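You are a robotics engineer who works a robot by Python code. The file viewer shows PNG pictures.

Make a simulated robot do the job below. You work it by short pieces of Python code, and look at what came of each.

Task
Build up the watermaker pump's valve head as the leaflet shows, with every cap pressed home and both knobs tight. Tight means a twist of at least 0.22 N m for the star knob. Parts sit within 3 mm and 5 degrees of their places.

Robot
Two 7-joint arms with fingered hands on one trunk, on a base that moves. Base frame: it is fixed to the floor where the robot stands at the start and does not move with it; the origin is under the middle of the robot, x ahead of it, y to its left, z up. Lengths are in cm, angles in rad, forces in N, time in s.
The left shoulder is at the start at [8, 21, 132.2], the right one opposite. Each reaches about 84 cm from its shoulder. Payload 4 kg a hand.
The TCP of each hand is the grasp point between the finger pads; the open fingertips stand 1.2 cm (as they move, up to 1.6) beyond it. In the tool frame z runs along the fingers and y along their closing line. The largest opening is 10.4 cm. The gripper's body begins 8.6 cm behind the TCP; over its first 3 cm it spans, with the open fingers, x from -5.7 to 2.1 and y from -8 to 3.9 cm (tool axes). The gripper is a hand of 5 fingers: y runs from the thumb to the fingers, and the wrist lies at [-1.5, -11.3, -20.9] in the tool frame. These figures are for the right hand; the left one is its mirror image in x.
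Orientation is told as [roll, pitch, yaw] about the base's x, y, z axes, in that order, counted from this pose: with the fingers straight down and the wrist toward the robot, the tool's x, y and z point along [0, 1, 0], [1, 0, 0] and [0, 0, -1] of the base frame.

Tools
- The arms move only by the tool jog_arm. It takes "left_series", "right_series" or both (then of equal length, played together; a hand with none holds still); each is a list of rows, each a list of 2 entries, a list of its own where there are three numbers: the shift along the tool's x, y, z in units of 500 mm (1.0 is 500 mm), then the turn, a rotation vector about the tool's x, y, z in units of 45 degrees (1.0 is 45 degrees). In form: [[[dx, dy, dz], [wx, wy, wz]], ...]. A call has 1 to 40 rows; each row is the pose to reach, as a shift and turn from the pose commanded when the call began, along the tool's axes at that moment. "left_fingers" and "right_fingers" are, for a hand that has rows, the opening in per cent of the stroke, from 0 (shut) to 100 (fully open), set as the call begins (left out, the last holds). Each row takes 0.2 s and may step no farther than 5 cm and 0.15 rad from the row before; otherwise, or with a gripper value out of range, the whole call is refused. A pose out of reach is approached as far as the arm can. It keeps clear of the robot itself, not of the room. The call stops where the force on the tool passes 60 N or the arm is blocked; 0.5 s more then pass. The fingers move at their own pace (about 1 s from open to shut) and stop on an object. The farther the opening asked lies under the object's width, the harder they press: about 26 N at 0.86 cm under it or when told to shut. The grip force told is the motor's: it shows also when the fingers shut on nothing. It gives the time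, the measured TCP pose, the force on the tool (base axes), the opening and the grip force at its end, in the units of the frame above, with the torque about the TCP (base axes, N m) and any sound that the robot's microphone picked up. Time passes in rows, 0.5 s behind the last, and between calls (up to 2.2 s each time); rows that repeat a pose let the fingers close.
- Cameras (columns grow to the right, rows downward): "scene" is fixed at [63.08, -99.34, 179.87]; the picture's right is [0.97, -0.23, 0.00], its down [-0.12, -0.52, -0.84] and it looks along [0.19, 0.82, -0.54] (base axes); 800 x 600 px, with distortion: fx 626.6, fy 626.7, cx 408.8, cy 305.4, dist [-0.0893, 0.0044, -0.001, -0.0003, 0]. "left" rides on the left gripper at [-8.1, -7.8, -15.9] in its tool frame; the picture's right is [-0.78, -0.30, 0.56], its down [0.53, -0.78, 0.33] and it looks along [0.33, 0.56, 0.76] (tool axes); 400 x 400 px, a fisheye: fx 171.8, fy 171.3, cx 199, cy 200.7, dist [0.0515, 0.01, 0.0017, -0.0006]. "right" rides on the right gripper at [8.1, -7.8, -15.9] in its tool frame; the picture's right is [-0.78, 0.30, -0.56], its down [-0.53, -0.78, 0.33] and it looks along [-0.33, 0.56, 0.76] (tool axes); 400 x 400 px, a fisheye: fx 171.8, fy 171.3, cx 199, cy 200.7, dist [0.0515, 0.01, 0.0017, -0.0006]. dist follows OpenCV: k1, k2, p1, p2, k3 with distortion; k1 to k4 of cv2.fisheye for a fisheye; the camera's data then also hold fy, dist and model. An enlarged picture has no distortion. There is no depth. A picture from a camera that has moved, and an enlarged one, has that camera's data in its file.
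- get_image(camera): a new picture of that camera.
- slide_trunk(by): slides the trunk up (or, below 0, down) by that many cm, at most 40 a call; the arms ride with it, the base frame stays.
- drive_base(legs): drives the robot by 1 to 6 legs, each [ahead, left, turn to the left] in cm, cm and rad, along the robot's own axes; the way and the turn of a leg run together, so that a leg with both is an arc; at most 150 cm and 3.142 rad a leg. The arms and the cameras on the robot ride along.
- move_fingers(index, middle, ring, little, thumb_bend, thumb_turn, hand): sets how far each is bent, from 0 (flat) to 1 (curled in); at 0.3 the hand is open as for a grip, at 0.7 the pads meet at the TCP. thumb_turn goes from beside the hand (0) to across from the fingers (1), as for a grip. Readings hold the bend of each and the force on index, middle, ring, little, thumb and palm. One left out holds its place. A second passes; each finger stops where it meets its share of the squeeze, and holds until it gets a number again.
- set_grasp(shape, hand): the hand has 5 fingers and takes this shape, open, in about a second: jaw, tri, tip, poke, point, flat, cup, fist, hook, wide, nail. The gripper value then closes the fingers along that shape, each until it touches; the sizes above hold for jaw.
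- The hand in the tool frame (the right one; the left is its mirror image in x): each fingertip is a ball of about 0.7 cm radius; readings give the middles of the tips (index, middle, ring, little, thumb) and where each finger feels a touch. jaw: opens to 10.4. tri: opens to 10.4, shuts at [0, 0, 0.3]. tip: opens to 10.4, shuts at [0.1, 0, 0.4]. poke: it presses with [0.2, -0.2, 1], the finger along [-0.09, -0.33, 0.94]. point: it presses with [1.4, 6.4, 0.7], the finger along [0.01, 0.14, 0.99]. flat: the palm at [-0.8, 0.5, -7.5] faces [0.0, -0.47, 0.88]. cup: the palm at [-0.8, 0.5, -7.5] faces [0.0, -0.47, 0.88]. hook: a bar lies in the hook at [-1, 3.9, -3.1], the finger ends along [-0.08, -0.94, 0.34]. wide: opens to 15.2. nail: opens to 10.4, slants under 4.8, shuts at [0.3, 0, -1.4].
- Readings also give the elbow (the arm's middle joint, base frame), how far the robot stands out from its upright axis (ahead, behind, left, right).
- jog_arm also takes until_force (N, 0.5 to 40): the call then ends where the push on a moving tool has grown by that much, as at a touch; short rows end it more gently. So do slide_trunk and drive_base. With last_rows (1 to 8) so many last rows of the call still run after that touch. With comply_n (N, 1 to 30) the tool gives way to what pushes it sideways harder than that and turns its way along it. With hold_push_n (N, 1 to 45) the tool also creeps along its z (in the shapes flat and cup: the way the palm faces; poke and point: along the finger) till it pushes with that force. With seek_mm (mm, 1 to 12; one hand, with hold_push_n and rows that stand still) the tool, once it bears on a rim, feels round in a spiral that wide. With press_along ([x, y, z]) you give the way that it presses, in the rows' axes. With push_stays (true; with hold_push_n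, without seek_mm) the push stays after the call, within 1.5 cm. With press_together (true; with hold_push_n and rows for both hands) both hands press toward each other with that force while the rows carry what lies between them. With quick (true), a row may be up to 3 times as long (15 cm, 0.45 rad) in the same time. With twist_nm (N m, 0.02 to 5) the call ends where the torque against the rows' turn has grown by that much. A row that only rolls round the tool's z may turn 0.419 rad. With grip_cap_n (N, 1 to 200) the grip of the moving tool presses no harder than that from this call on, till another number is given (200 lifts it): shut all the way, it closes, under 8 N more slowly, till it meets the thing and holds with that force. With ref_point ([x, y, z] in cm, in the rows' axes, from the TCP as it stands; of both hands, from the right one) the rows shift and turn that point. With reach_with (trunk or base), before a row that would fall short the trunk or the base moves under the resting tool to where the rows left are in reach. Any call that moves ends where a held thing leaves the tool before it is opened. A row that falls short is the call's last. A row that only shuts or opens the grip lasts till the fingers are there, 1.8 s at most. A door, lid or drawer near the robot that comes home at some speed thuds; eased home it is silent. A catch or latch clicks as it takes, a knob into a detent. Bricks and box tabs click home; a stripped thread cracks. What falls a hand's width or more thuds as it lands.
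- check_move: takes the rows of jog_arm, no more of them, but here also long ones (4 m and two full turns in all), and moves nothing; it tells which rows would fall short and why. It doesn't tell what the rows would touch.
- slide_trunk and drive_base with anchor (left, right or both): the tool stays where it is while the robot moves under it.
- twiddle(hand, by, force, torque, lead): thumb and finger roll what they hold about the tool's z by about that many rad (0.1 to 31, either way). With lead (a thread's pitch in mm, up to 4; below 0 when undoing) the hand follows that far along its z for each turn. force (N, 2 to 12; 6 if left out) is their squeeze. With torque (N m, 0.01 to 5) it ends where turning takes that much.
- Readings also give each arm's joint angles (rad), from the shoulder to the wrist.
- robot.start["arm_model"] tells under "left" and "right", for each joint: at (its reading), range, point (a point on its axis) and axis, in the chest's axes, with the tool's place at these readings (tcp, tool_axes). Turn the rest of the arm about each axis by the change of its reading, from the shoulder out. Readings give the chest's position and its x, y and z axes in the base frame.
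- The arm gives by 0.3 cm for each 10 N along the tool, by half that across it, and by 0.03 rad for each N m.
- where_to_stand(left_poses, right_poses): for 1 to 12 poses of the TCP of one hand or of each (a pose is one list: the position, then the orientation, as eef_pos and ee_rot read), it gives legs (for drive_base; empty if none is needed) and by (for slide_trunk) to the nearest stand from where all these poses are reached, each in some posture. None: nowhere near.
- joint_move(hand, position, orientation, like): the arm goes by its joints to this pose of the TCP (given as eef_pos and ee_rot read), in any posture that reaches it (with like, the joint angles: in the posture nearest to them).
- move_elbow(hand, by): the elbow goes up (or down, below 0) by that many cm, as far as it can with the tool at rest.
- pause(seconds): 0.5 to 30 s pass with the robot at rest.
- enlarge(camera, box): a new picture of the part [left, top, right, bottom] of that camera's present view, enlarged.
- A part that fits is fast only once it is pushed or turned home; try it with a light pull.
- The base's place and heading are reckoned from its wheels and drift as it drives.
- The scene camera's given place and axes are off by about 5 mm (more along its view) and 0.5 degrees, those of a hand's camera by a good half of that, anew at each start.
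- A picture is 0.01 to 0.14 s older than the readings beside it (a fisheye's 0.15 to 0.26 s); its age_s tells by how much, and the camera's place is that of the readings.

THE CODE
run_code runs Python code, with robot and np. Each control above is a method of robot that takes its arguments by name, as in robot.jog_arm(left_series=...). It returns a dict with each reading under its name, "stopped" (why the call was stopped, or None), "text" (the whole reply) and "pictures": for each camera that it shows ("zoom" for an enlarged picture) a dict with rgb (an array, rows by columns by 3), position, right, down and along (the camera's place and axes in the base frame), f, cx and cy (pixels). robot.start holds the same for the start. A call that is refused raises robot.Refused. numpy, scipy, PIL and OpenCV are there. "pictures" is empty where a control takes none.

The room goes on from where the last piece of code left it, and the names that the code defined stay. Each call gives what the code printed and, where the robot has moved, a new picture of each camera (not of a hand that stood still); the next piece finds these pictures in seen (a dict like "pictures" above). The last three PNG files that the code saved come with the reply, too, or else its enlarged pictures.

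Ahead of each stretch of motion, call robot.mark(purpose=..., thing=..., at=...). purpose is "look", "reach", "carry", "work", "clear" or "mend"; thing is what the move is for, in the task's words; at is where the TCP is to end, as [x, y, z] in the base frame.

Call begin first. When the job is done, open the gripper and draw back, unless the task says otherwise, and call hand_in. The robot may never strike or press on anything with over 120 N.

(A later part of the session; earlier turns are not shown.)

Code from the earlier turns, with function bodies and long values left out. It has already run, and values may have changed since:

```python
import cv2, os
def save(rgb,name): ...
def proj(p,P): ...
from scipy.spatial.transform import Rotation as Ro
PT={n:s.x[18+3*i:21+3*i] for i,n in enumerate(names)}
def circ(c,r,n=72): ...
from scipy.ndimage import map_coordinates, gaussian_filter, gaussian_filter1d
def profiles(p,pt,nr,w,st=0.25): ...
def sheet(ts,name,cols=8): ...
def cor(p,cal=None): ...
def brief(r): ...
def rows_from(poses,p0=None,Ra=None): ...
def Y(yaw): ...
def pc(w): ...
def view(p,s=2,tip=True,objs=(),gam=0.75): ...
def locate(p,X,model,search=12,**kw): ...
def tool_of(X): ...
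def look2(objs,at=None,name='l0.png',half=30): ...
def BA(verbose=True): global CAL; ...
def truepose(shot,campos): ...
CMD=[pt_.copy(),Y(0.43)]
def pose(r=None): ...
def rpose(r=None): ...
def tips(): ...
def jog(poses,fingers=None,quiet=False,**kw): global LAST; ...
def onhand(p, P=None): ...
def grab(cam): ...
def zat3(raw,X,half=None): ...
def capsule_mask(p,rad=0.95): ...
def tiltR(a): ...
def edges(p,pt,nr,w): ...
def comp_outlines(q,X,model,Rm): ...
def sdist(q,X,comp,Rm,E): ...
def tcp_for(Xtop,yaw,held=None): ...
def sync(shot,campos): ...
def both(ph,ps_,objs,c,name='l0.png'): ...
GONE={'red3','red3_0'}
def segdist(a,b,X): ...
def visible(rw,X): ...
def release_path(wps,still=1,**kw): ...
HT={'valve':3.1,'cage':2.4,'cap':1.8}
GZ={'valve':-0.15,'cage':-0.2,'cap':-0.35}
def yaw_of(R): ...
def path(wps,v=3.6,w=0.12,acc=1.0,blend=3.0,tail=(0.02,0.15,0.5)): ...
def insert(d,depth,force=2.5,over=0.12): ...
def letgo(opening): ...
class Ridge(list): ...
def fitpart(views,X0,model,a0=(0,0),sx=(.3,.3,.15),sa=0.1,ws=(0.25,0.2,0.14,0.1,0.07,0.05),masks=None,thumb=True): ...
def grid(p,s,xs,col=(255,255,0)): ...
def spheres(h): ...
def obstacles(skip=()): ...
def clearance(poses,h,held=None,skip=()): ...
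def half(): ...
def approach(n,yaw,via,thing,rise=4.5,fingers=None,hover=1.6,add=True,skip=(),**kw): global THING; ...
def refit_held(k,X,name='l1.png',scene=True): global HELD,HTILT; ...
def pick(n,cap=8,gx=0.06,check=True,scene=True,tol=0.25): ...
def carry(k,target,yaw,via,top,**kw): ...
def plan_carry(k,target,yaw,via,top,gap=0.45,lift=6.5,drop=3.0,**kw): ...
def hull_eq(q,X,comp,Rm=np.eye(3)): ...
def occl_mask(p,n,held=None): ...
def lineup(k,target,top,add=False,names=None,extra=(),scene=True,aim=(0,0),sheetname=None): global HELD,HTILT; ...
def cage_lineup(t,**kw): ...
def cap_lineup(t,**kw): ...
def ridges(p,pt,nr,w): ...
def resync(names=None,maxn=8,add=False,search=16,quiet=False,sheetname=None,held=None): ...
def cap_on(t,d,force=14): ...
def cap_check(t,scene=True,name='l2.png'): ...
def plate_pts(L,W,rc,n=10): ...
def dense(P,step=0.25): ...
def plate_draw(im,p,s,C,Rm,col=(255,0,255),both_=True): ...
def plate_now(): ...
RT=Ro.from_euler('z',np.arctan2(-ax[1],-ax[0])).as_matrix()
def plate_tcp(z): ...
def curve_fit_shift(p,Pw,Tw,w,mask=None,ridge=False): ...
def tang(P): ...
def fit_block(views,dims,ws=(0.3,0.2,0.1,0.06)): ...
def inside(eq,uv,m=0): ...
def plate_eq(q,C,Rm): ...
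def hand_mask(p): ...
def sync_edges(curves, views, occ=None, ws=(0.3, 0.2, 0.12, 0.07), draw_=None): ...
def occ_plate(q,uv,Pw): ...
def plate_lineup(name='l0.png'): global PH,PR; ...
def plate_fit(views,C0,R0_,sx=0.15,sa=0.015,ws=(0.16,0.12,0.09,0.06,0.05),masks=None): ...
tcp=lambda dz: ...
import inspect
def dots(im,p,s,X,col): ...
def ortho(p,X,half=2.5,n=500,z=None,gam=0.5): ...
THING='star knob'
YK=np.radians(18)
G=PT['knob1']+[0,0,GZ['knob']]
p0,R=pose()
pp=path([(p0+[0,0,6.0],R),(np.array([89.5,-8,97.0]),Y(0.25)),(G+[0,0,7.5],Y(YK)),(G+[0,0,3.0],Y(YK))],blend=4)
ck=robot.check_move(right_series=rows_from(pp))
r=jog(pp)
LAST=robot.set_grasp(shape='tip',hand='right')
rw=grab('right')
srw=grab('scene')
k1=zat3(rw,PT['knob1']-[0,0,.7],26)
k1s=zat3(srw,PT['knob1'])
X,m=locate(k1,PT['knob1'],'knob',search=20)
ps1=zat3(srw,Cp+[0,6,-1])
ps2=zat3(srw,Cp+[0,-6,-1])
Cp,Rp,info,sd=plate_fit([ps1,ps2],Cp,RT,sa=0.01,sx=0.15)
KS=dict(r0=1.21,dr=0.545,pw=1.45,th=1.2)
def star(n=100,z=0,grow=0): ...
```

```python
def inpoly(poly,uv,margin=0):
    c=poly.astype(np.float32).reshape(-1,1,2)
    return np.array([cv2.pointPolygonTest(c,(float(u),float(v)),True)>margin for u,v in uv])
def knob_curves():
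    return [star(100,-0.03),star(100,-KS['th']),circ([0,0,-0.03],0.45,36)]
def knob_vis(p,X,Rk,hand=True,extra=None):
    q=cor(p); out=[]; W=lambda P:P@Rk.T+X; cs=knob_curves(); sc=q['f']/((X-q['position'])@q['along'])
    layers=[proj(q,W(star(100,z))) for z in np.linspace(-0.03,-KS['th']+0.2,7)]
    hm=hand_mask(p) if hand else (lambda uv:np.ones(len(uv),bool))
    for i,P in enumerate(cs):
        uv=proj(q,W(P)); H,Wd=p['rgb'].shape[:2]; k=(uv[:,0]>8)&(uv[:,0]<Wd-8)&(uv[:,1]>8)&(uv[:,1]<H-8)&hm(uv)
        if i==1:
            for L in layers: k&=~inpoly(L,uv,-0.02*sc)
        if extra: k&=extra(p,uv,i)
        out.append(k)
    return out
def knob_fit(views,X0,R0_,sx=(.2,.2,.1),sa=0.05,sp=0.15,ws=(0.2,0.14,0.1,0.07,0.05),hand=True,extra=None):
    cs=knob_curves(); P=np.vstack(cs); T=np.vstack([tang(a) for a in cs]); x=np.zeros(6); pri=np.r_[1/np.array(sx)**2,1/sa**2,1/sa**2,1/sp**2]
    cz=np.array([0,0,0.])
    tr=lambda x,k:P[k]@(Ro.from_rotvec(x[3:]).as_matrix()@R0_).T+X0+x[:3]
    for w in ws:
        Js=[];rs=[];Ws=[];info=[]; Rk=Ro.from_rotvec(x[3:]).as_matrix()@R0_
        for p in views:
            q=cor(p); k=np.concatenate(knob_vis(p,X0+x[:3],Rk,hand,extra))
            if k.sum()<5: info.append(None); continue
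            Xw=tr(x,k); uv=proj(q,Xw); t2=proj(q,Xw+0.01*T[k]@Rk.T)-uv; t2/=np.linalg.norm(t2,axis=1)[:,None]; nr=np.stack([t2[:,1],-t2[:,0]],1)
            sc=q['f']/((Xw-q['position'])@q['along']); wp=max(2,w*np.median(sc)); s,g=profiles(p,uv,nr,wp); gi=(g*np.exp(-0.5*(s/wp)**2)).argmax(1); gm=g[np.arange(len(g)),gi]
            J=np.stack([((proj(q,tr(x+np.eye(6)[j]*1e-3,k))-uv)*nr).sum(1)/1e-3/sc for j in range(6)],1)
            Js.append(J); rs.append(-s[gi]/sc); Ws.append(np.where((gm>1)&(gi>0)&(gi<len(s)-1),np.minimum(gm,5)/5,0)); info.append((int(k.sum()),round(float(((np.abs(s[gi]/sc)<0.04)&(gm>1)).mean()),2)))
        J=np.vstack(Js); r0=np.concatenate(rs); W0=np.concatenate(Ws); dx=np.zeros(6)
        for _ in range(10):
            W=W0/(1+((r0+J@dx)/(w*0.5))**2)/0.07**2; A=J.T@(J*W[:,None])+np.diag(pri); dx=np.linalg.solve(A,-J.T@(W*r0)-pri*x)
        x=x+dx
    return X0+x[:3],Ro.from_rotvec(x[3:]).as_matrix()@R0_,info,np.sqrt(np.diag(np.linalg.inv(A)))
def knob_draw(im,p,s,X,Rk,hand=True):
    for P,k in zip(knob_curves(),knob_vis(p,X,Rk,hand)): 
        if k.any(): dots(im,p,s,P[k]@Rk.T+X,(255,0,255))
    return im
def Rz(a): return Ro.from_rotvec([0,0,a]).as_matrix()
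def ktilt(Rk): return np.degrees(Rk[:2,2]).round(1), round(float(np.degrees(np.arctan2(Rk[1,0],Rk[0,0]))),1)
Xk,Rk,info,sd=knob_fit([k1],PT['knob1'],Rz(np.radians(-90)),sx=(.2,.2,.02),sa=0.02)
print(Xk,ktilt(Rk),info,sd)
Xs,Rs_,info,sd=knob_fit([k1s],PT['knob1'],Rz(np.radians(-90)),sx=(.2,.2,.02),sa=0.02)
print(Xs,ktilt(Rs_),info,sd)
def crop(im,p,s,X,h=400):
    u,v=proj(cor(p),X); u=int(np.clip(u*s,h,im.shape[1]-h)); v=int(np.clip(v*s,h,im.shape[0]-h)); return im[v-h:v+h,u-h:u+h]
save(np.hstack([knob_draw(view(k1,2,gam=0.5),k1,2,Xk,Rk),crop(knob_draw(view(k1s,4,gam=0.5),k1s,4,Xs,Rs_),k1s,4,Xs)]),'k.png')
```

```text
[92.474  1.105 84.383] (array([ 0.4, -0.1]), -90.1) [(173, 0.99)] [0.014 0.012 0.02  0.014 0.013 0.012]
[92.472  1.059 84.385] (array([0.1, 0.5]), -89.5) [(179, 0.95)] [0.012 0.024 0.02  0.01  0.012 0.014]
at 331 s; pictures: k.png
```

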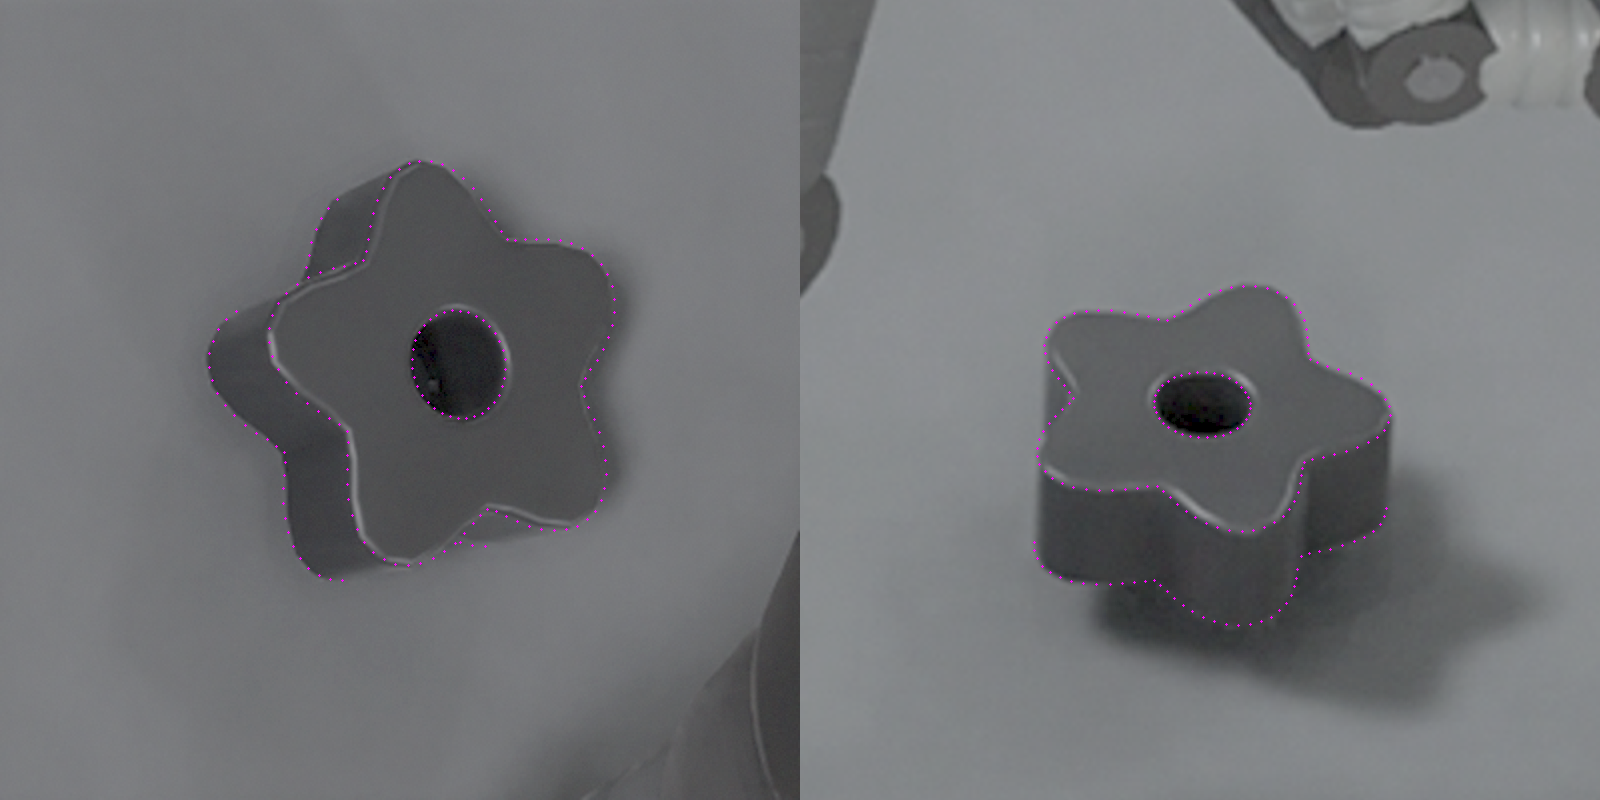

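```python
R=Y(YK); G=Xk-R@[0.06,0.18,GZ['knob']]
print(G)
jog(path([(G,R)],v=1.0,acc=0.7,tail=(0.25,)),fingers=pc(4.6),quiet=True); print(LAST['right_width'],LAST['right_finger forces'],LAST['right_fingertips'])
r=jog([pose()],fingers=0,grip_cap_n=10); print(r['right_fingertips'])
GONE.add('knob1')
def knob_look(X0,R0_,name='k.png',sx=(.25,.25,.1),sa=0.04,sp=0.15,scene=True,objs=(),**kw):
    ph=zat3(grab('right'),X0-[0,0,1.0],30); ps_=zat3(grab('scene'),X0-[0,0,1.0])
    X,Rk,info,sd=knob_fit([ph,ps_] if scene else [ph],X0,R0_,sx=sx,sa=sa,sp=sp,**kw)
    print('knob',X,ktilt(Rk),info,'sd',sd,'in tool',tool_of(X))
    save(np.hstack([knob_draw(view(ph,2,gam=0.55,objs=objs),ph,2,X,Rk),crop(knob_draw(view(ps_,4,gam=0.55,objs=objs),ps_,4,X,Rk),ps_,4,X-[0,0,1])]),name)
    return X,Rk,ph,ps_
Xk2,Rk2,ph,ps_=knob_look(Xk,Rk,sx=(.25,.25,.03),sa=0.03)
```

```text
[92.322  0.993 84.183]
4.44 [0.1, 0.0, 0.0, 0.1, 0.1, 0.0] [[0.08, 2.89, 0.48], [-0.87, -0.29, -4.73], [-2.48, -0.68, -5.56], [-3.71, -0.8, -6.19], [0.03, -3.26, 0.16]]
t 336.4 pos [92.27  1.04 84.15] rot [0.001, 0.005, 0.314] F [0.0, -0.6, -0.4] T [0.02, 0.0, -0.01] w 2.51 g 10.2 ff [10.6, 0.0, 0.0, 0.1, 10.5, 0.1] stopped: None
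  > right joints allow a turn about the tool's z of: [3.316, -3.316]
   read-cmd [-0.052  0.047 -0.033]
[[-0.02, 1.78, 0.41], [-0.82, -0.31, -5.33], [-2.5, -0.7, -6.12], [-3.57, -0.8, -6.68], [-0.03, -2.35, 0.34]]
knob [92.27   0.951 84.421] (array([ 0.3, -0.7]), -90.2) [(93, 1.0), (95, 0.87)] sd [0.014 0.011 0.016 0.015 0.017 0.014] in tool [-0.024 -0.062 -0.238]
at 336 s; pictures: scene, right, k.png
```

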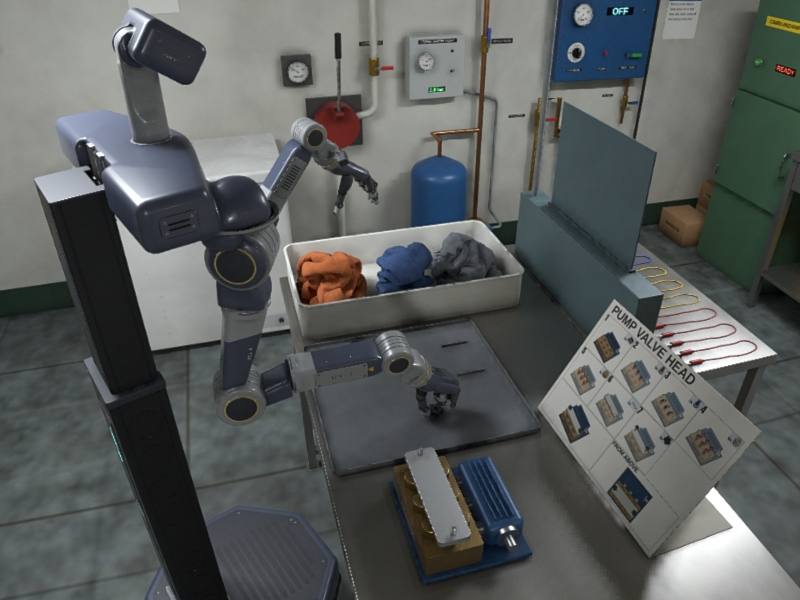

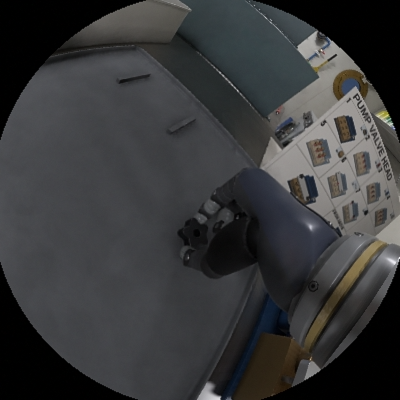

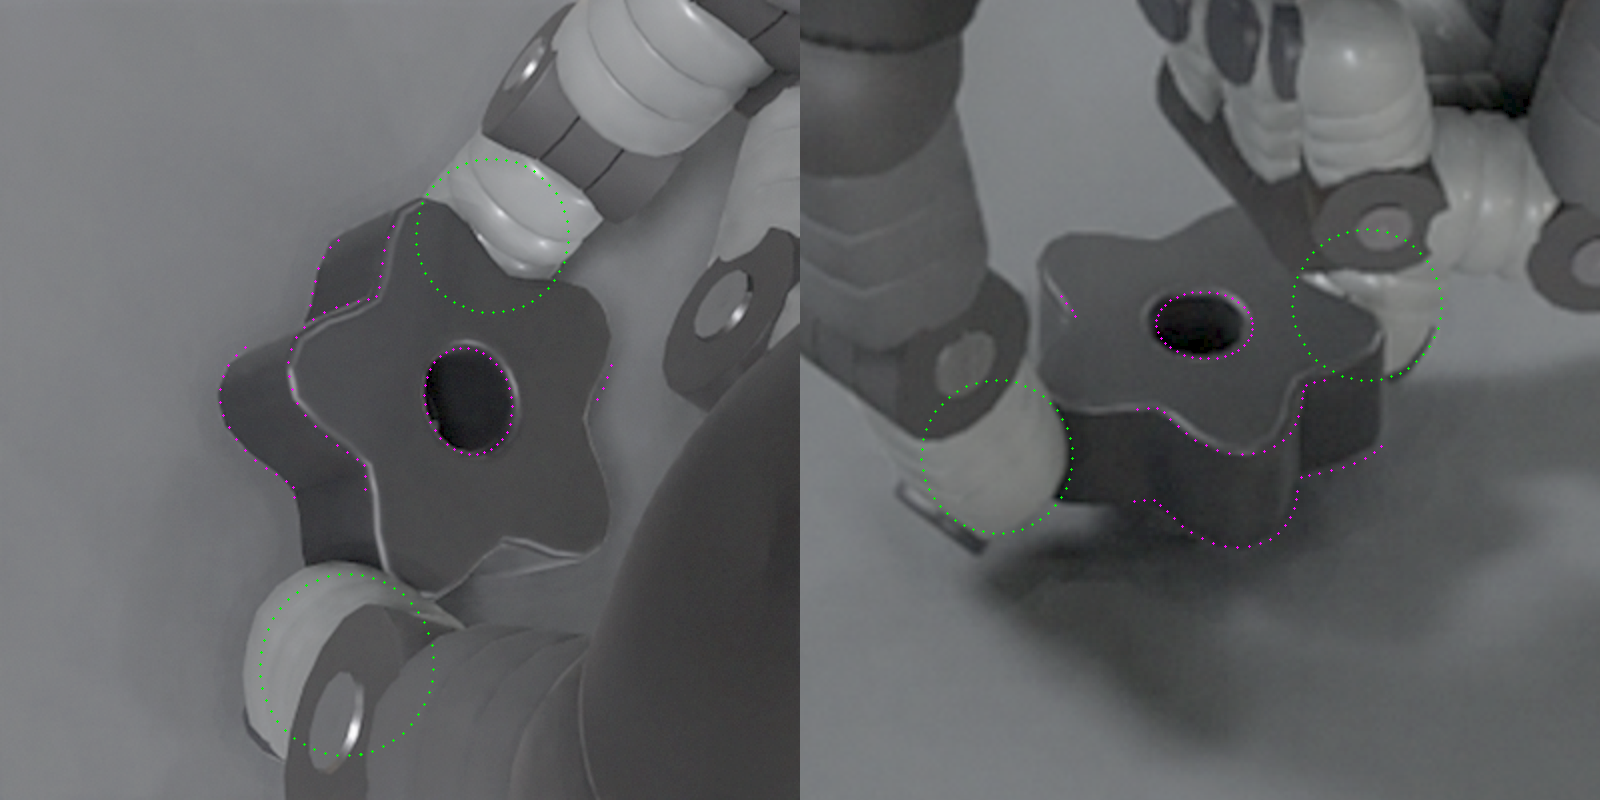

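```python
def knob_mask(p):
    p0,R=pose(); q=cor(p); T=np.array(LAST['right_fingertips']); h0,h4=T[0,1],T[4,1]
    ch=[[(0,h4,0.3,.8),(0,h4-0.9,-1.0,.9),(0,h4*0.5-2.8,-4,1.2),(0,-3.5,-7,1.9)]]
    if p['cam']=='scene': ch+=[[(0,h0,0.4,.7),(0.2,h0+1.3,-0.8,.8),(0.5,h0*0.6+3.6,-2.3,.9)],[(-1,-0.2,-3.3,.85),(-1.1,2.2,-2.2,.9)],[(-2.7,-0.7,-4.2,.85),(-2.8,1.7,-2.8,.9)],[(-3.9,-1.3,-5.8,.75),(-4.4,0.8,-4.4,.8)]]
    else: ch+=[[(0,h0,0.4,.5),(0.2,h0+1.3,-0.8,.7)],[(-1.5,-2,-9,3.8),(0,-3.3,-5.5,1.9)]]
    S=np.array([np.array(c[i])+(np.array(c[i+1])-np.array(c[i]))*t for c in ch for i in range(len(c)-1) for t in np.linspace(0,1,5)])
    Cs=S[:,:3]@R.T+p0; D=Cs-q['position']; dist=np.linalg.norm(D,axis=1); D/=dist[:,None]; ang=np.arcsin(np.minimum(1,(S[:,3]+0.08)/dist))
    def f(uv):
        d=q['right']*((uv[:,0:1]-q['cx'])/q['f'])+q['down']*((uv[:,1:2]-q['cy'])/q['f'])+q['along']; d/=np.linalg.norm(d,axis=1)[:,None]
        return (np.arccos(np.clip(d@D.T,-1,1))>ang).all(1)
    return f
exec(inspect.getsource(knob_vis).replace('hand_mask(p)','knob_mask(p)'))
Xk2,Rk2,ph,ps_=knob_look(Xk2,Rk2,sx=(.25,.25,.03),sa=0.03)
KH=tool_of(Xk2); KR=pose()[1].T@Rk2
def knob_now():
    p,R=pose(); return p+R@KH,R@KR
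YS=0.6; R=Y(YS); H=PT['S1']+[0,0,1.91+0.5]-R@KH
p0,Ra=pose()
pp=path([(p0+[0,0,6],Ra),(np.array([87.5,-10,98.5]),Y(0.5)),(H+[0,0,3],R),(H,R)],blend=4)
print(len(pp),np.array([q[0] for q in pp]).round(1).tolist())
ck=robot.check_move(right_series=rows_from(pp)); print(ck['text'].split('right fingertips')[0].strip())
assert 'every row is in reach' in ck['text']
robot.mark(purpose='carry',thing='star knob',at=[float(v) for v in H-[0,0,0.7]])
r=jog(pp); print(r['right_joint angles'],r['right_elbow'],r['chest position'])
Xk3,Rk3,ph,ps_=knob_look(*knob_now(),objs=[(PT['S1'],'stud')])
```

```text
knob [92.255  0.948 84.444] (array([-0.1, -0.9]), -89.1) [(126, 1.0), (130, 0.94)] sd [0.012 0.009 0.012 0.012 0.013 0.011] in tool [-0.022 -0.077 -0.261]
16 [[92.3, 1.0, 84.8], [92.3, 1.0, 86.3], [92.2, 0.7, 88.7], [91.5, -0.9, 91.5], [90.5, -3.2, 93.4], [89.4, -5.7, 95.2], [88.3, -8.1, 97.0], [87.1, -10.9, 98.2], [85.8, -13.9, 98.4], [84.7, -16.5, 98.1], [84.1, -17.9, 97.0], [84.0, -18.1, 95.9], [84.0, -18.1, 95.5], [84.0, -18.1, 95.3], [84.0, -18.1, 95.3], [84.0, -18.1, 95.3]]
every row is in reach
t 339.7 pos [ 84.06 -18.12  95.21] rot [0.0, 0.002, 0.597] F [0.0, 0.0, 0.0] T [0.02, 0.01, -0.04] w 2.47 g 10.1 ff [10.4, 0.0, 0.0, 0.1, 9.8, 0.0] stopped: None
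  > right joints allow a turn about the tool's z of: [2.269, -0.349]
   read-cmd [ 0.051 -0.058 -0.077]
[1.077, 0.058, 0.148, 1.936, 0.644, -1.805, -1.176] [57.03, -6.94, 102.26] [41.09, 8.65, 132.25]
knob [ 84.001 -18.089  95.608] (array([-0. ,  0.2]), -70.4) [(125, 0.98), (112, 0.96)] sd [0.013 0.011 0.015 0.013 0.014 0.011] in tool [-0.017 -0.022 -0.321]
at 340 s; pictures: scene, right, k.png
```

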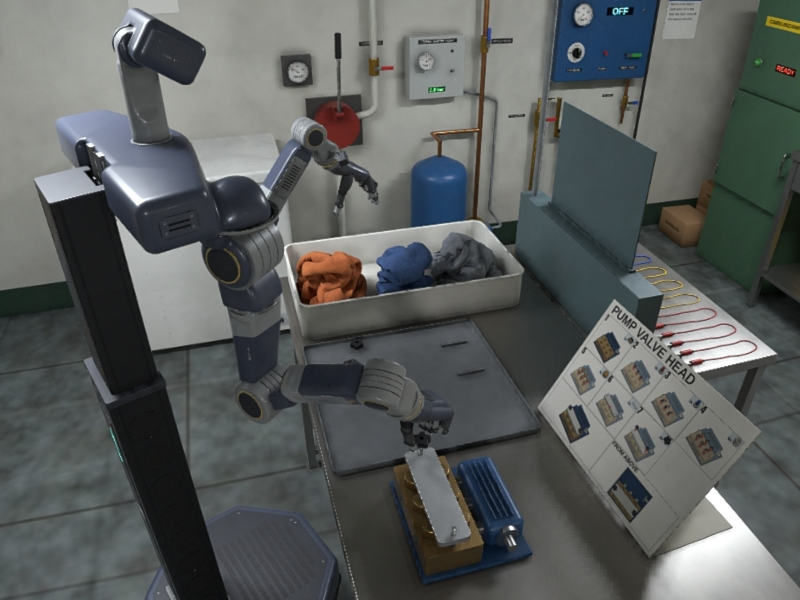

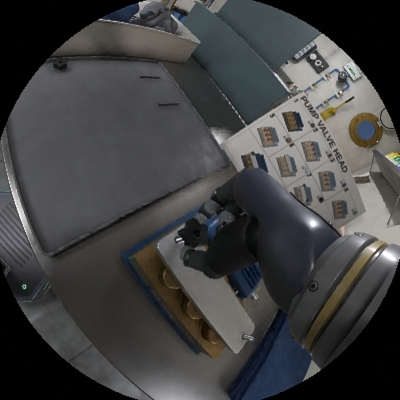

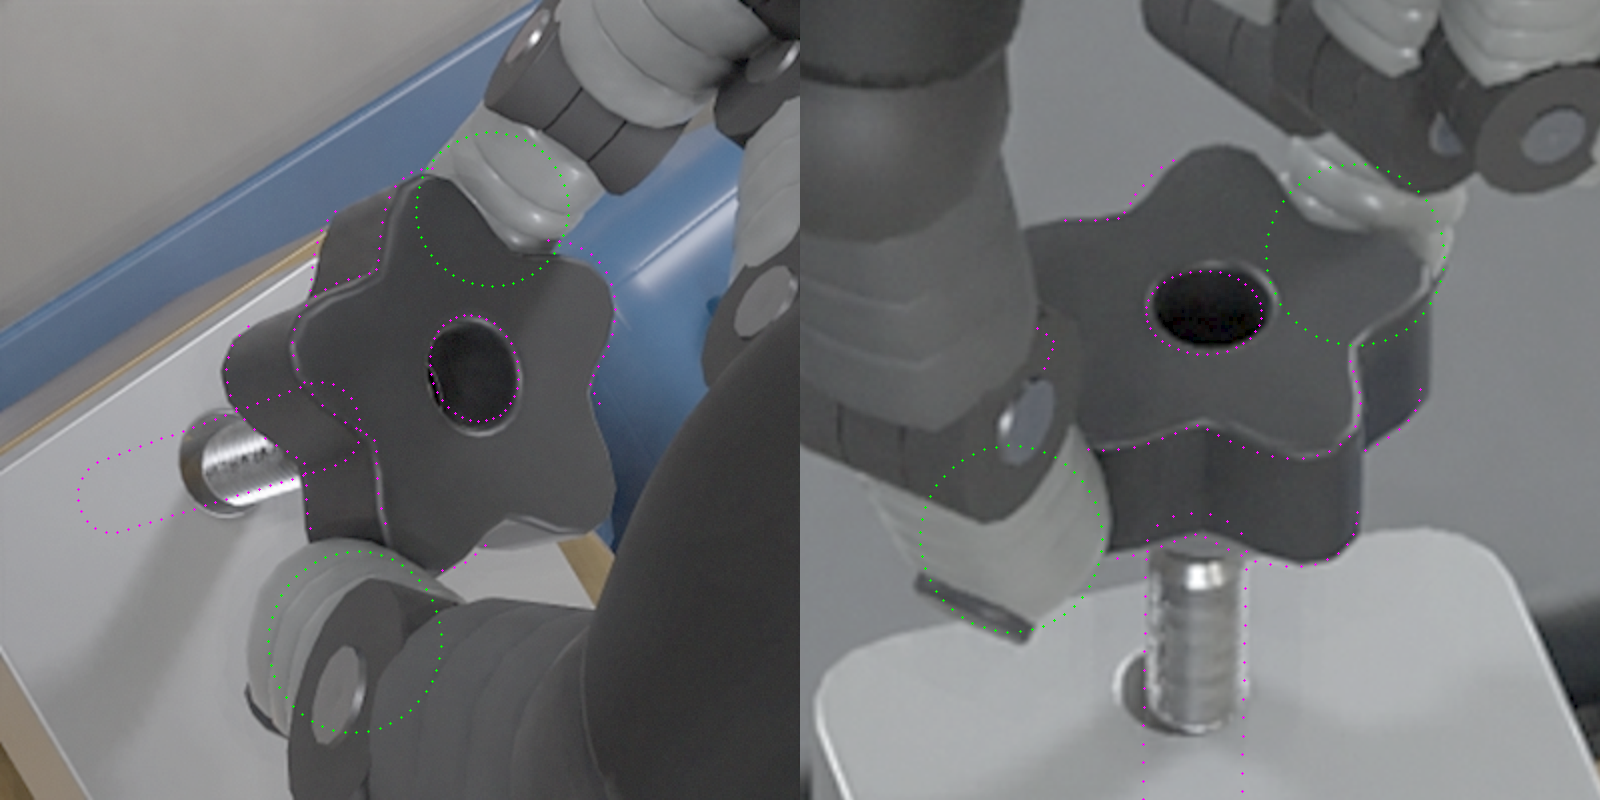

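```python
def stud_lat(p,S,z0,z1):
    q=cor(p); d=S-q['position']; d[2]=0; d/=np.linalg.norm(d); n=np.array([-d[1],d[0],0])
    zs=np.linspace(z0,z1,12); ls=np.arange(-0.75,0.75,0.005)
    P=np.array([[np.r_[S[:2],z]+n*l for l in ls] for z in zs]); uv=proj(q,P.reshape(-1,3)).reshape(len(zs),len(ls),2)
    v=map_coordinates(p['rgb'].astype(float).mean(-1),[uv[...,1],uv[...,0]],order=1)
    g=np.abs(gaussian_filter1d(v,3,axis=1,order=1)).mean(0)
    return n,ls,v,g
def show_lat(items,name='l1.png'):
    ims=[]
    for n,ls,v,g in items:
        im=cv2.resize(np.clip(v,0,255).astype(np.uint8),(len(ls)*3,240),interpolation=cv2.INTER_LINEAR); im=np.dstack([im]*3); im=np.vstack([im[::-1],np.zeros((150,im.shape[1],3),np.uint8)])
        for l in (-0.4,0,0.4): x=int((l-ls[0])/0.005*3); cv2.line(im,(x,0),(x,389),(255,0,255),1)
        cv2.polylines(im,[np.stack([np.arange(len(ls))*3,389-g/g.max()*140],1).astype(np.int32)],False,(0,255,0),1)
        ims.append(im)
    save(np.vstack(ims),name)
def knob_lineup(sn,ph,ps_,X0,R0_,zr=((91.55,92.0),(91.8,92.7))):
    S=PT[sn]; items=[]; A=[]; b=[]
    for p,zz in zip((ph,ps_),zr):
        X,Rk,info,sd=knob_fit([p],X0,R0_,sx=(.2,.2,.03),sa=0.02,sp=0.05)
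        it=stud_lat(p,S,*zz); n,ls,v,g=it; items.append(it)
        lo=ls[(ls<-0.25)&(ls>-0.55)][g[(ls<-0.25)&(ls>-0.55)].argmax()]; hi=ls[(ls>0.25)&(ls<0.55)][g[(ls>0.25)&(ls<0.55)].argmax()]
        bot=X+Rk@[0,0,-1.91]; kl=(bot-S)@n
        print(p['cam'],'knob',X,ktilt(Rk),info,'n',n[:2],'stud edges',round(lo,3),round(hi,3),'knob bottom lateral',round(kl,3),'top',round((X-S)@n,3))
        A.append(n[:2]); b.append((lo+hi)/2-kl)
    d=np.linalg.solve(np.array(A),np.array(b)); print('to go',d); show_lat(items); return d
d=knob_lineup('S1',ph,ps_,Xk3,Rk3)
```

```text
right knob [ 83.949 -18.131  95.605] (array([0.1, 0.2]), -72.3) [(126, 1.0)] n [0.217 0.976] stud edges -0.49 0.285 knob bottom lateral -0.014 top -0.009
scene knob [ 84.069 -18.055  95.608] (array([-0.1,  0.1]), -70.7) [(116, 0.95)] n [-0.968  0.252] stud edges -0.35 0.29 knob bottom lateral -0.094 top -0.091
to go [-0.085 -0.071]
at 340 s; pictures: l1.png
```

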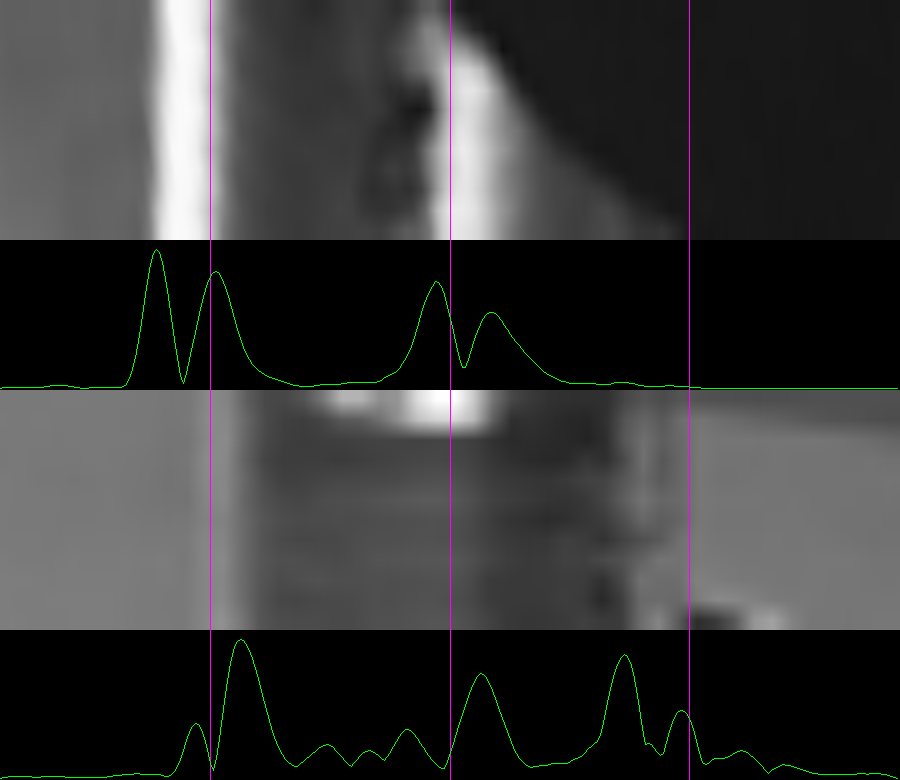

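```python
KH=tool_of(Xk3); KR=pose()[1].T@Rk3
dxy=np.array([-0.09,-0.06,0]); p0,R=pose(); z0=rpose()[0][2]
pp=[(p0+dxy-[0,0,z],R) for z in (0.05,0.2,0.4,0.6,0.8,1.0,1.2,1.4,1.6,1.8)]
r=jog(pp,until_force=2.5)
print('went',z0-rpose()[0][2])
if r['stopped']: CMD[0]=np.r_[(p0+dxy)[:2],p0[2]-(z0-rpose()[0][2])]; CMD[1]=R
Xk4,Rk4,ph,ps_=knob_look(*knob_now(),objs=[(PT['S1'],'stud')])
```

```text
t 342.0 pos [ 83.89 -18.14  93.38] rot [0.002, 0.002, 0.597] F [0.0, 0.6, 0.5] T [-0.02, 0.05, 0.02] w 2.51 g 9.6 ff [11.3, 0.0, 0.0, 0.0, 10.7, 0.1] stopped: None
  > right joints allow a turn about the tool's z of: [2.269, -0.524]
   read-cmd [-0.029 -0.018 -0.107]
went 1.8299999999999983
knob [ 83.884 -18.18   93.848] (array([0.7, 0.5]), -69.9) [(124, 1.0), (113, 0.91)] sd [0.013 0.011 0.016 0.013 0.014 0.011] in tool [-0.028 -0.061 -0.361]
at 342 s; pictures: scene, right, k.png
```

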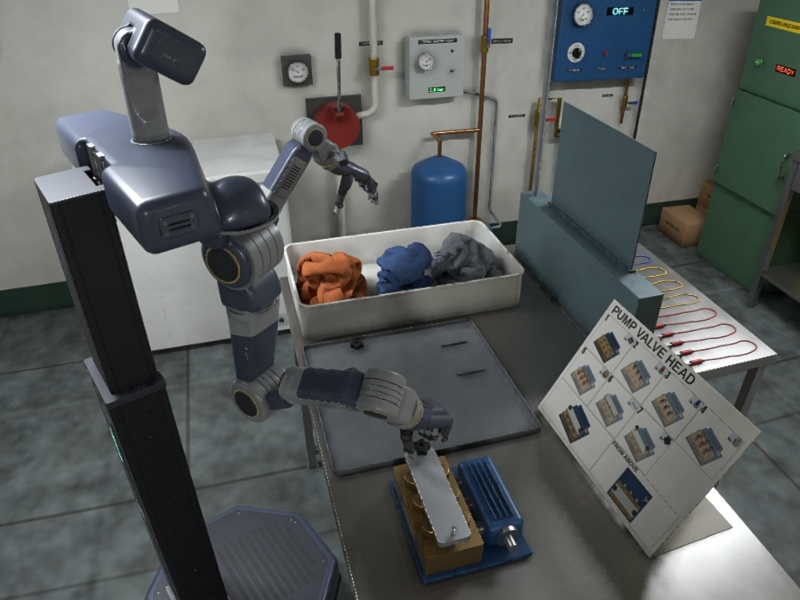

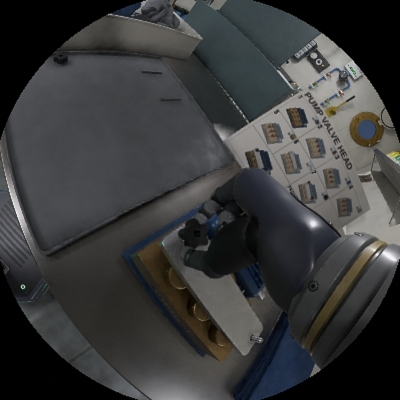

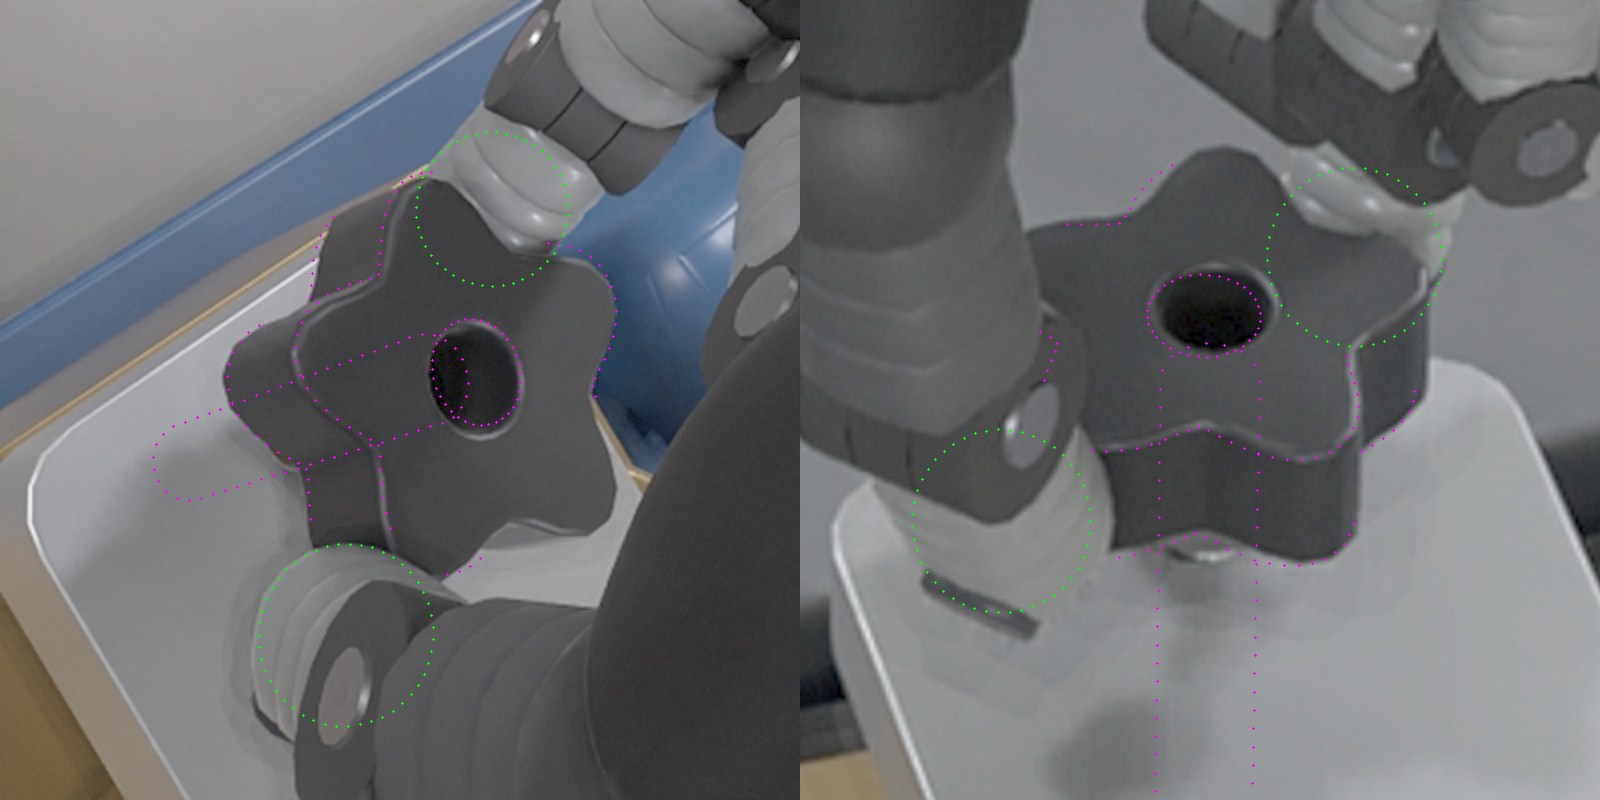

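```python
p0,R=pose(); z0=rpose()[0][2]
pp=[(p0-[0,0,z],R) for z in (0.12,0.26,0.4,0.54,0.68,0.8)]
r=jog(pp,until_force=2.5)
print('went',z0-rpose()[0][2])
if r['stopped']: CMD[0]=np.r_[p0[:2],p0[2]-(z0-rpose()[0][2])]; CMD[1]=R
Xk4,Rk4,ph,ps_=knob_look(*knob_now())
```

```text
t 343.0 pos [ 83.85 -18.17  93.39] rot [0.0, 0.002, 0.597] F [-0.5, 0.6, -1.0] T [0.02, 0.01, 0.0] w 2.53 g 10.1 ff [11.8, 0.1, 0.0, 0.0, 9.9, 0.0] stopped: stopped in row 3 (right hand): the force on the tool changed by as much as was asked; the commanded pose now lies on the row's line, as far along as the tool got
  > right joints allow a turn about the tool's z of: [2.269, -0.524]
  > stopped in row 3 (right hand): the force on the tool changed by as much as was asked; the commanded pose now lies on the row's line, as far along as the tool got
   read-cmd [0. 0. 0.]
went -0.010000000000005116
knob [ 83.925 -18.141  93.798] (array([0.2, 0.4]), -71.2) [(129, 1.0), (114, 0.95)] sd [0.012 0.01  0.014 0.012 0.012 0.01 ] in tool [-0.019 -0.006 -0.301]
at 343 s; pictures: scene, k.png
```

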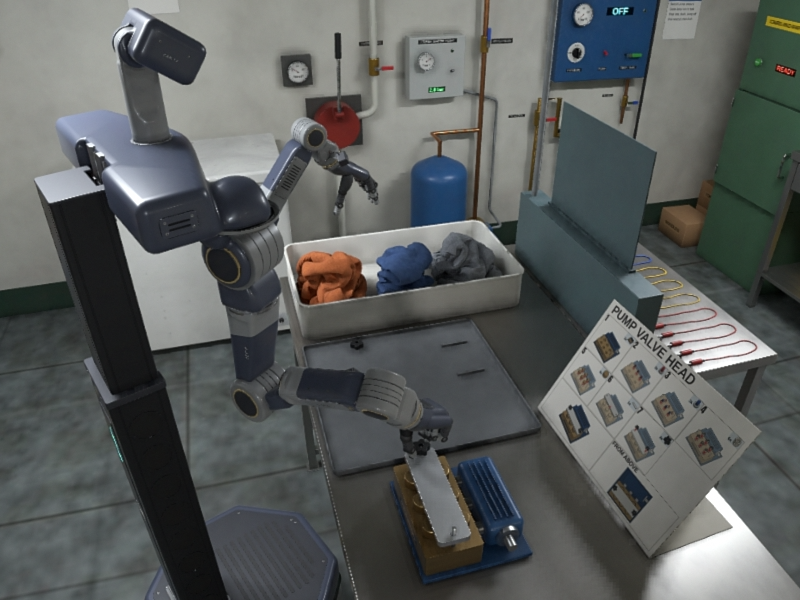

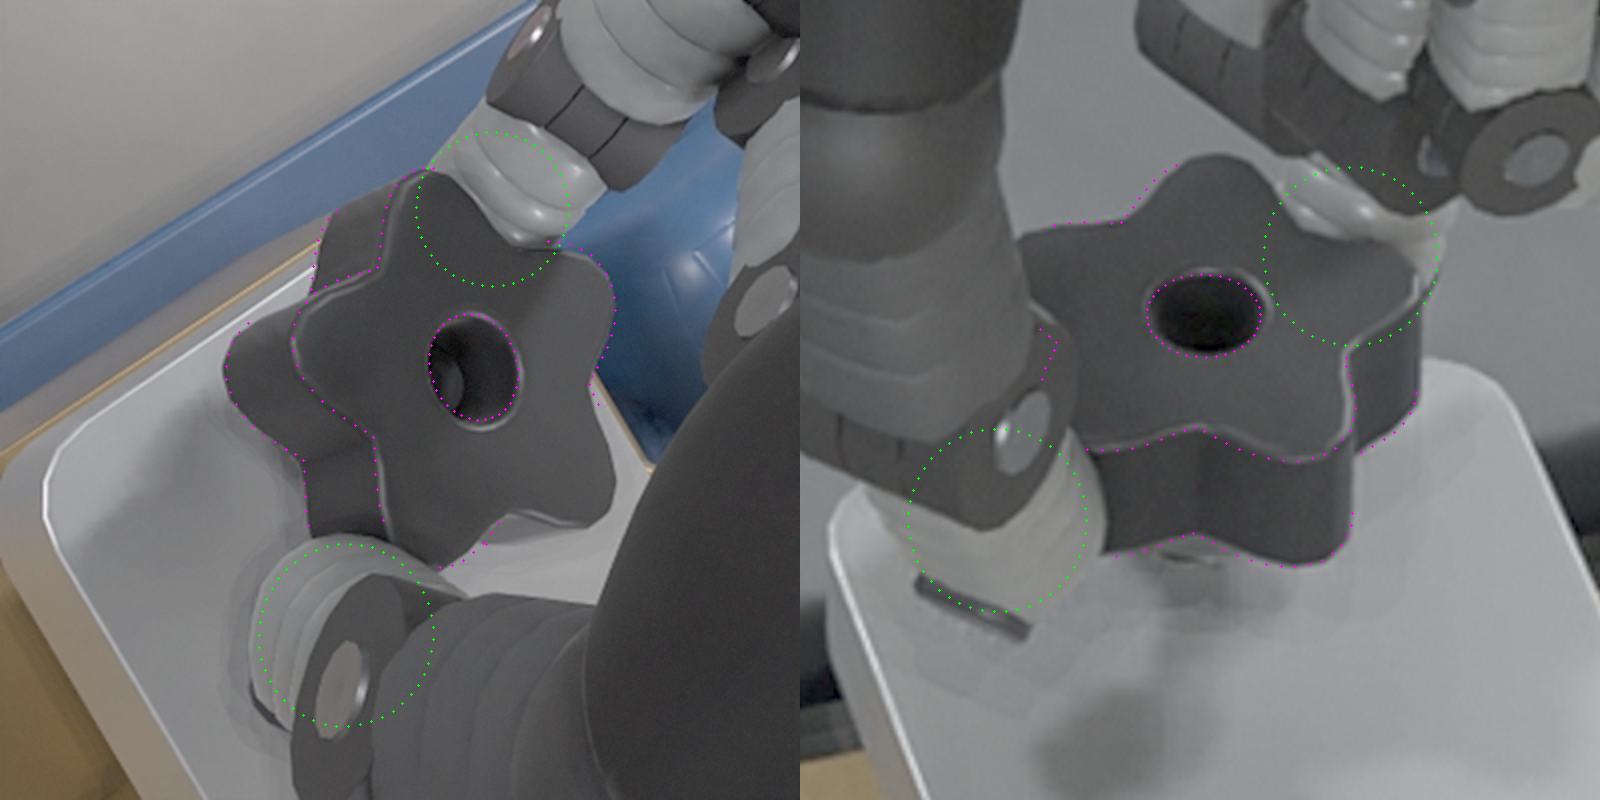

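```python
robot.mark(purpose='work',thing='star knob',at=[float(v) for v in pose()[0]-[0,0,0.5]])
rp0,rR0=rpose(); pe0,Re0=pose(); t0=LAST['t']
LAST=robot.twiddle(hand='right',by=6.3,force=8,torque=0.1,lead=1.25); brief(LAST); print(LAST['right_fingertips'])
rp1,rR1=rpose(); print(rp1-rp0,Ro.from_matrix(rR1@rR0.T).as_rotvec())
CMD[0]=pe0+(rp1-rp0); CMD[1]=rR1
def knob_any(X0,name='k.png',sx=(.15,.15,.2)):
    ph=zat3(grab('right'),X0-[0,0,1.0],30); ps_=zat3(grab('scene'),X0-[0,0,1.0]); best=[]
    for a in np.radians(np.arange(0,72,12)):
        X,Rk,info,sd=knob_fit([ph,ps_],X0,Rz(a),sx=sx,sa=0.02,sp=0.2,ws=(0.25,0.15,0.08))
        best.append((sum(i[1] for i in info if i),X,Rk))
    _,X,Rk=max(best,key=lambda b:b[0])
    X,Rk,info,sd=knob_fit([ph,ps_],X,Rk,sx=sx,sa=0.03,ws=(0.1,0.07,0.05))
    Xs=knob_fit([ps_],np.r_[SA[:2],X[2]],Rk,sx=(.1,.005,.2),sa=0.01,ws=(0.1,0.07,0.05))[0]
    print('knob',X,ktilt(Rk),info,'in tool',tool_of(X),'scene-only',Xs)
    save(np.hstack([knob_draw(view(ph,2,gam=0.55),ph,2,X,Rk),crop(knob_draw(view(ps_,4,gam=0.55),ps_,4,X,Rk),ps_,4,X-[0,0,1])]),name)
    return X,Rk,ph,ps_
SA=PT['S1']
print('before, scene-only',knob_fit([ps_],np.r_[SA[:2],Xk4[2]],Rk4,sx=(.1,.005,.2),sa=0.01,ws=(0.1,0.07,0.05))[0])
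Xk5,Rk5,ph,ps_=knob_any(Xk4-[0,0,0.1])
```

```text
t 363.5 pos [ 84.03 -18.32  93.12] rot [0.0, 0.002, 0.597] F [0.2, 0.3, 0.3] T [-0.02, 0.01, -0.02] w 3.08 g 0.1 ff [0.0, 0.1, 0.1, 0.1, 0.0, 0.0] stopped: None
  > fingers rolled: 6.318
  > strokes: 10
[[0.62, 2.37, 0.46], [-0.77, -0.3, -5.02], [-2.54, -0.45, -5.84], [-3.65, -0.72, -6.61], [-0.74, -2.64, 0.34]]
[ 0.18 -0.15 -0.27] [0. 0. 0.]
before, scene-only [ 83.956 -18.124  93.801]
knob [ 83.92  -18.227  93.749] (array([0.5, 0.4]), 0.0) [(144, 0.99), (117, 0.99)] in tool [ 0.139 -0.124 -0.522] scene-only [ 83.957 -18.124  93.657]
at 363 s; pictures: scene, right, k.png
```

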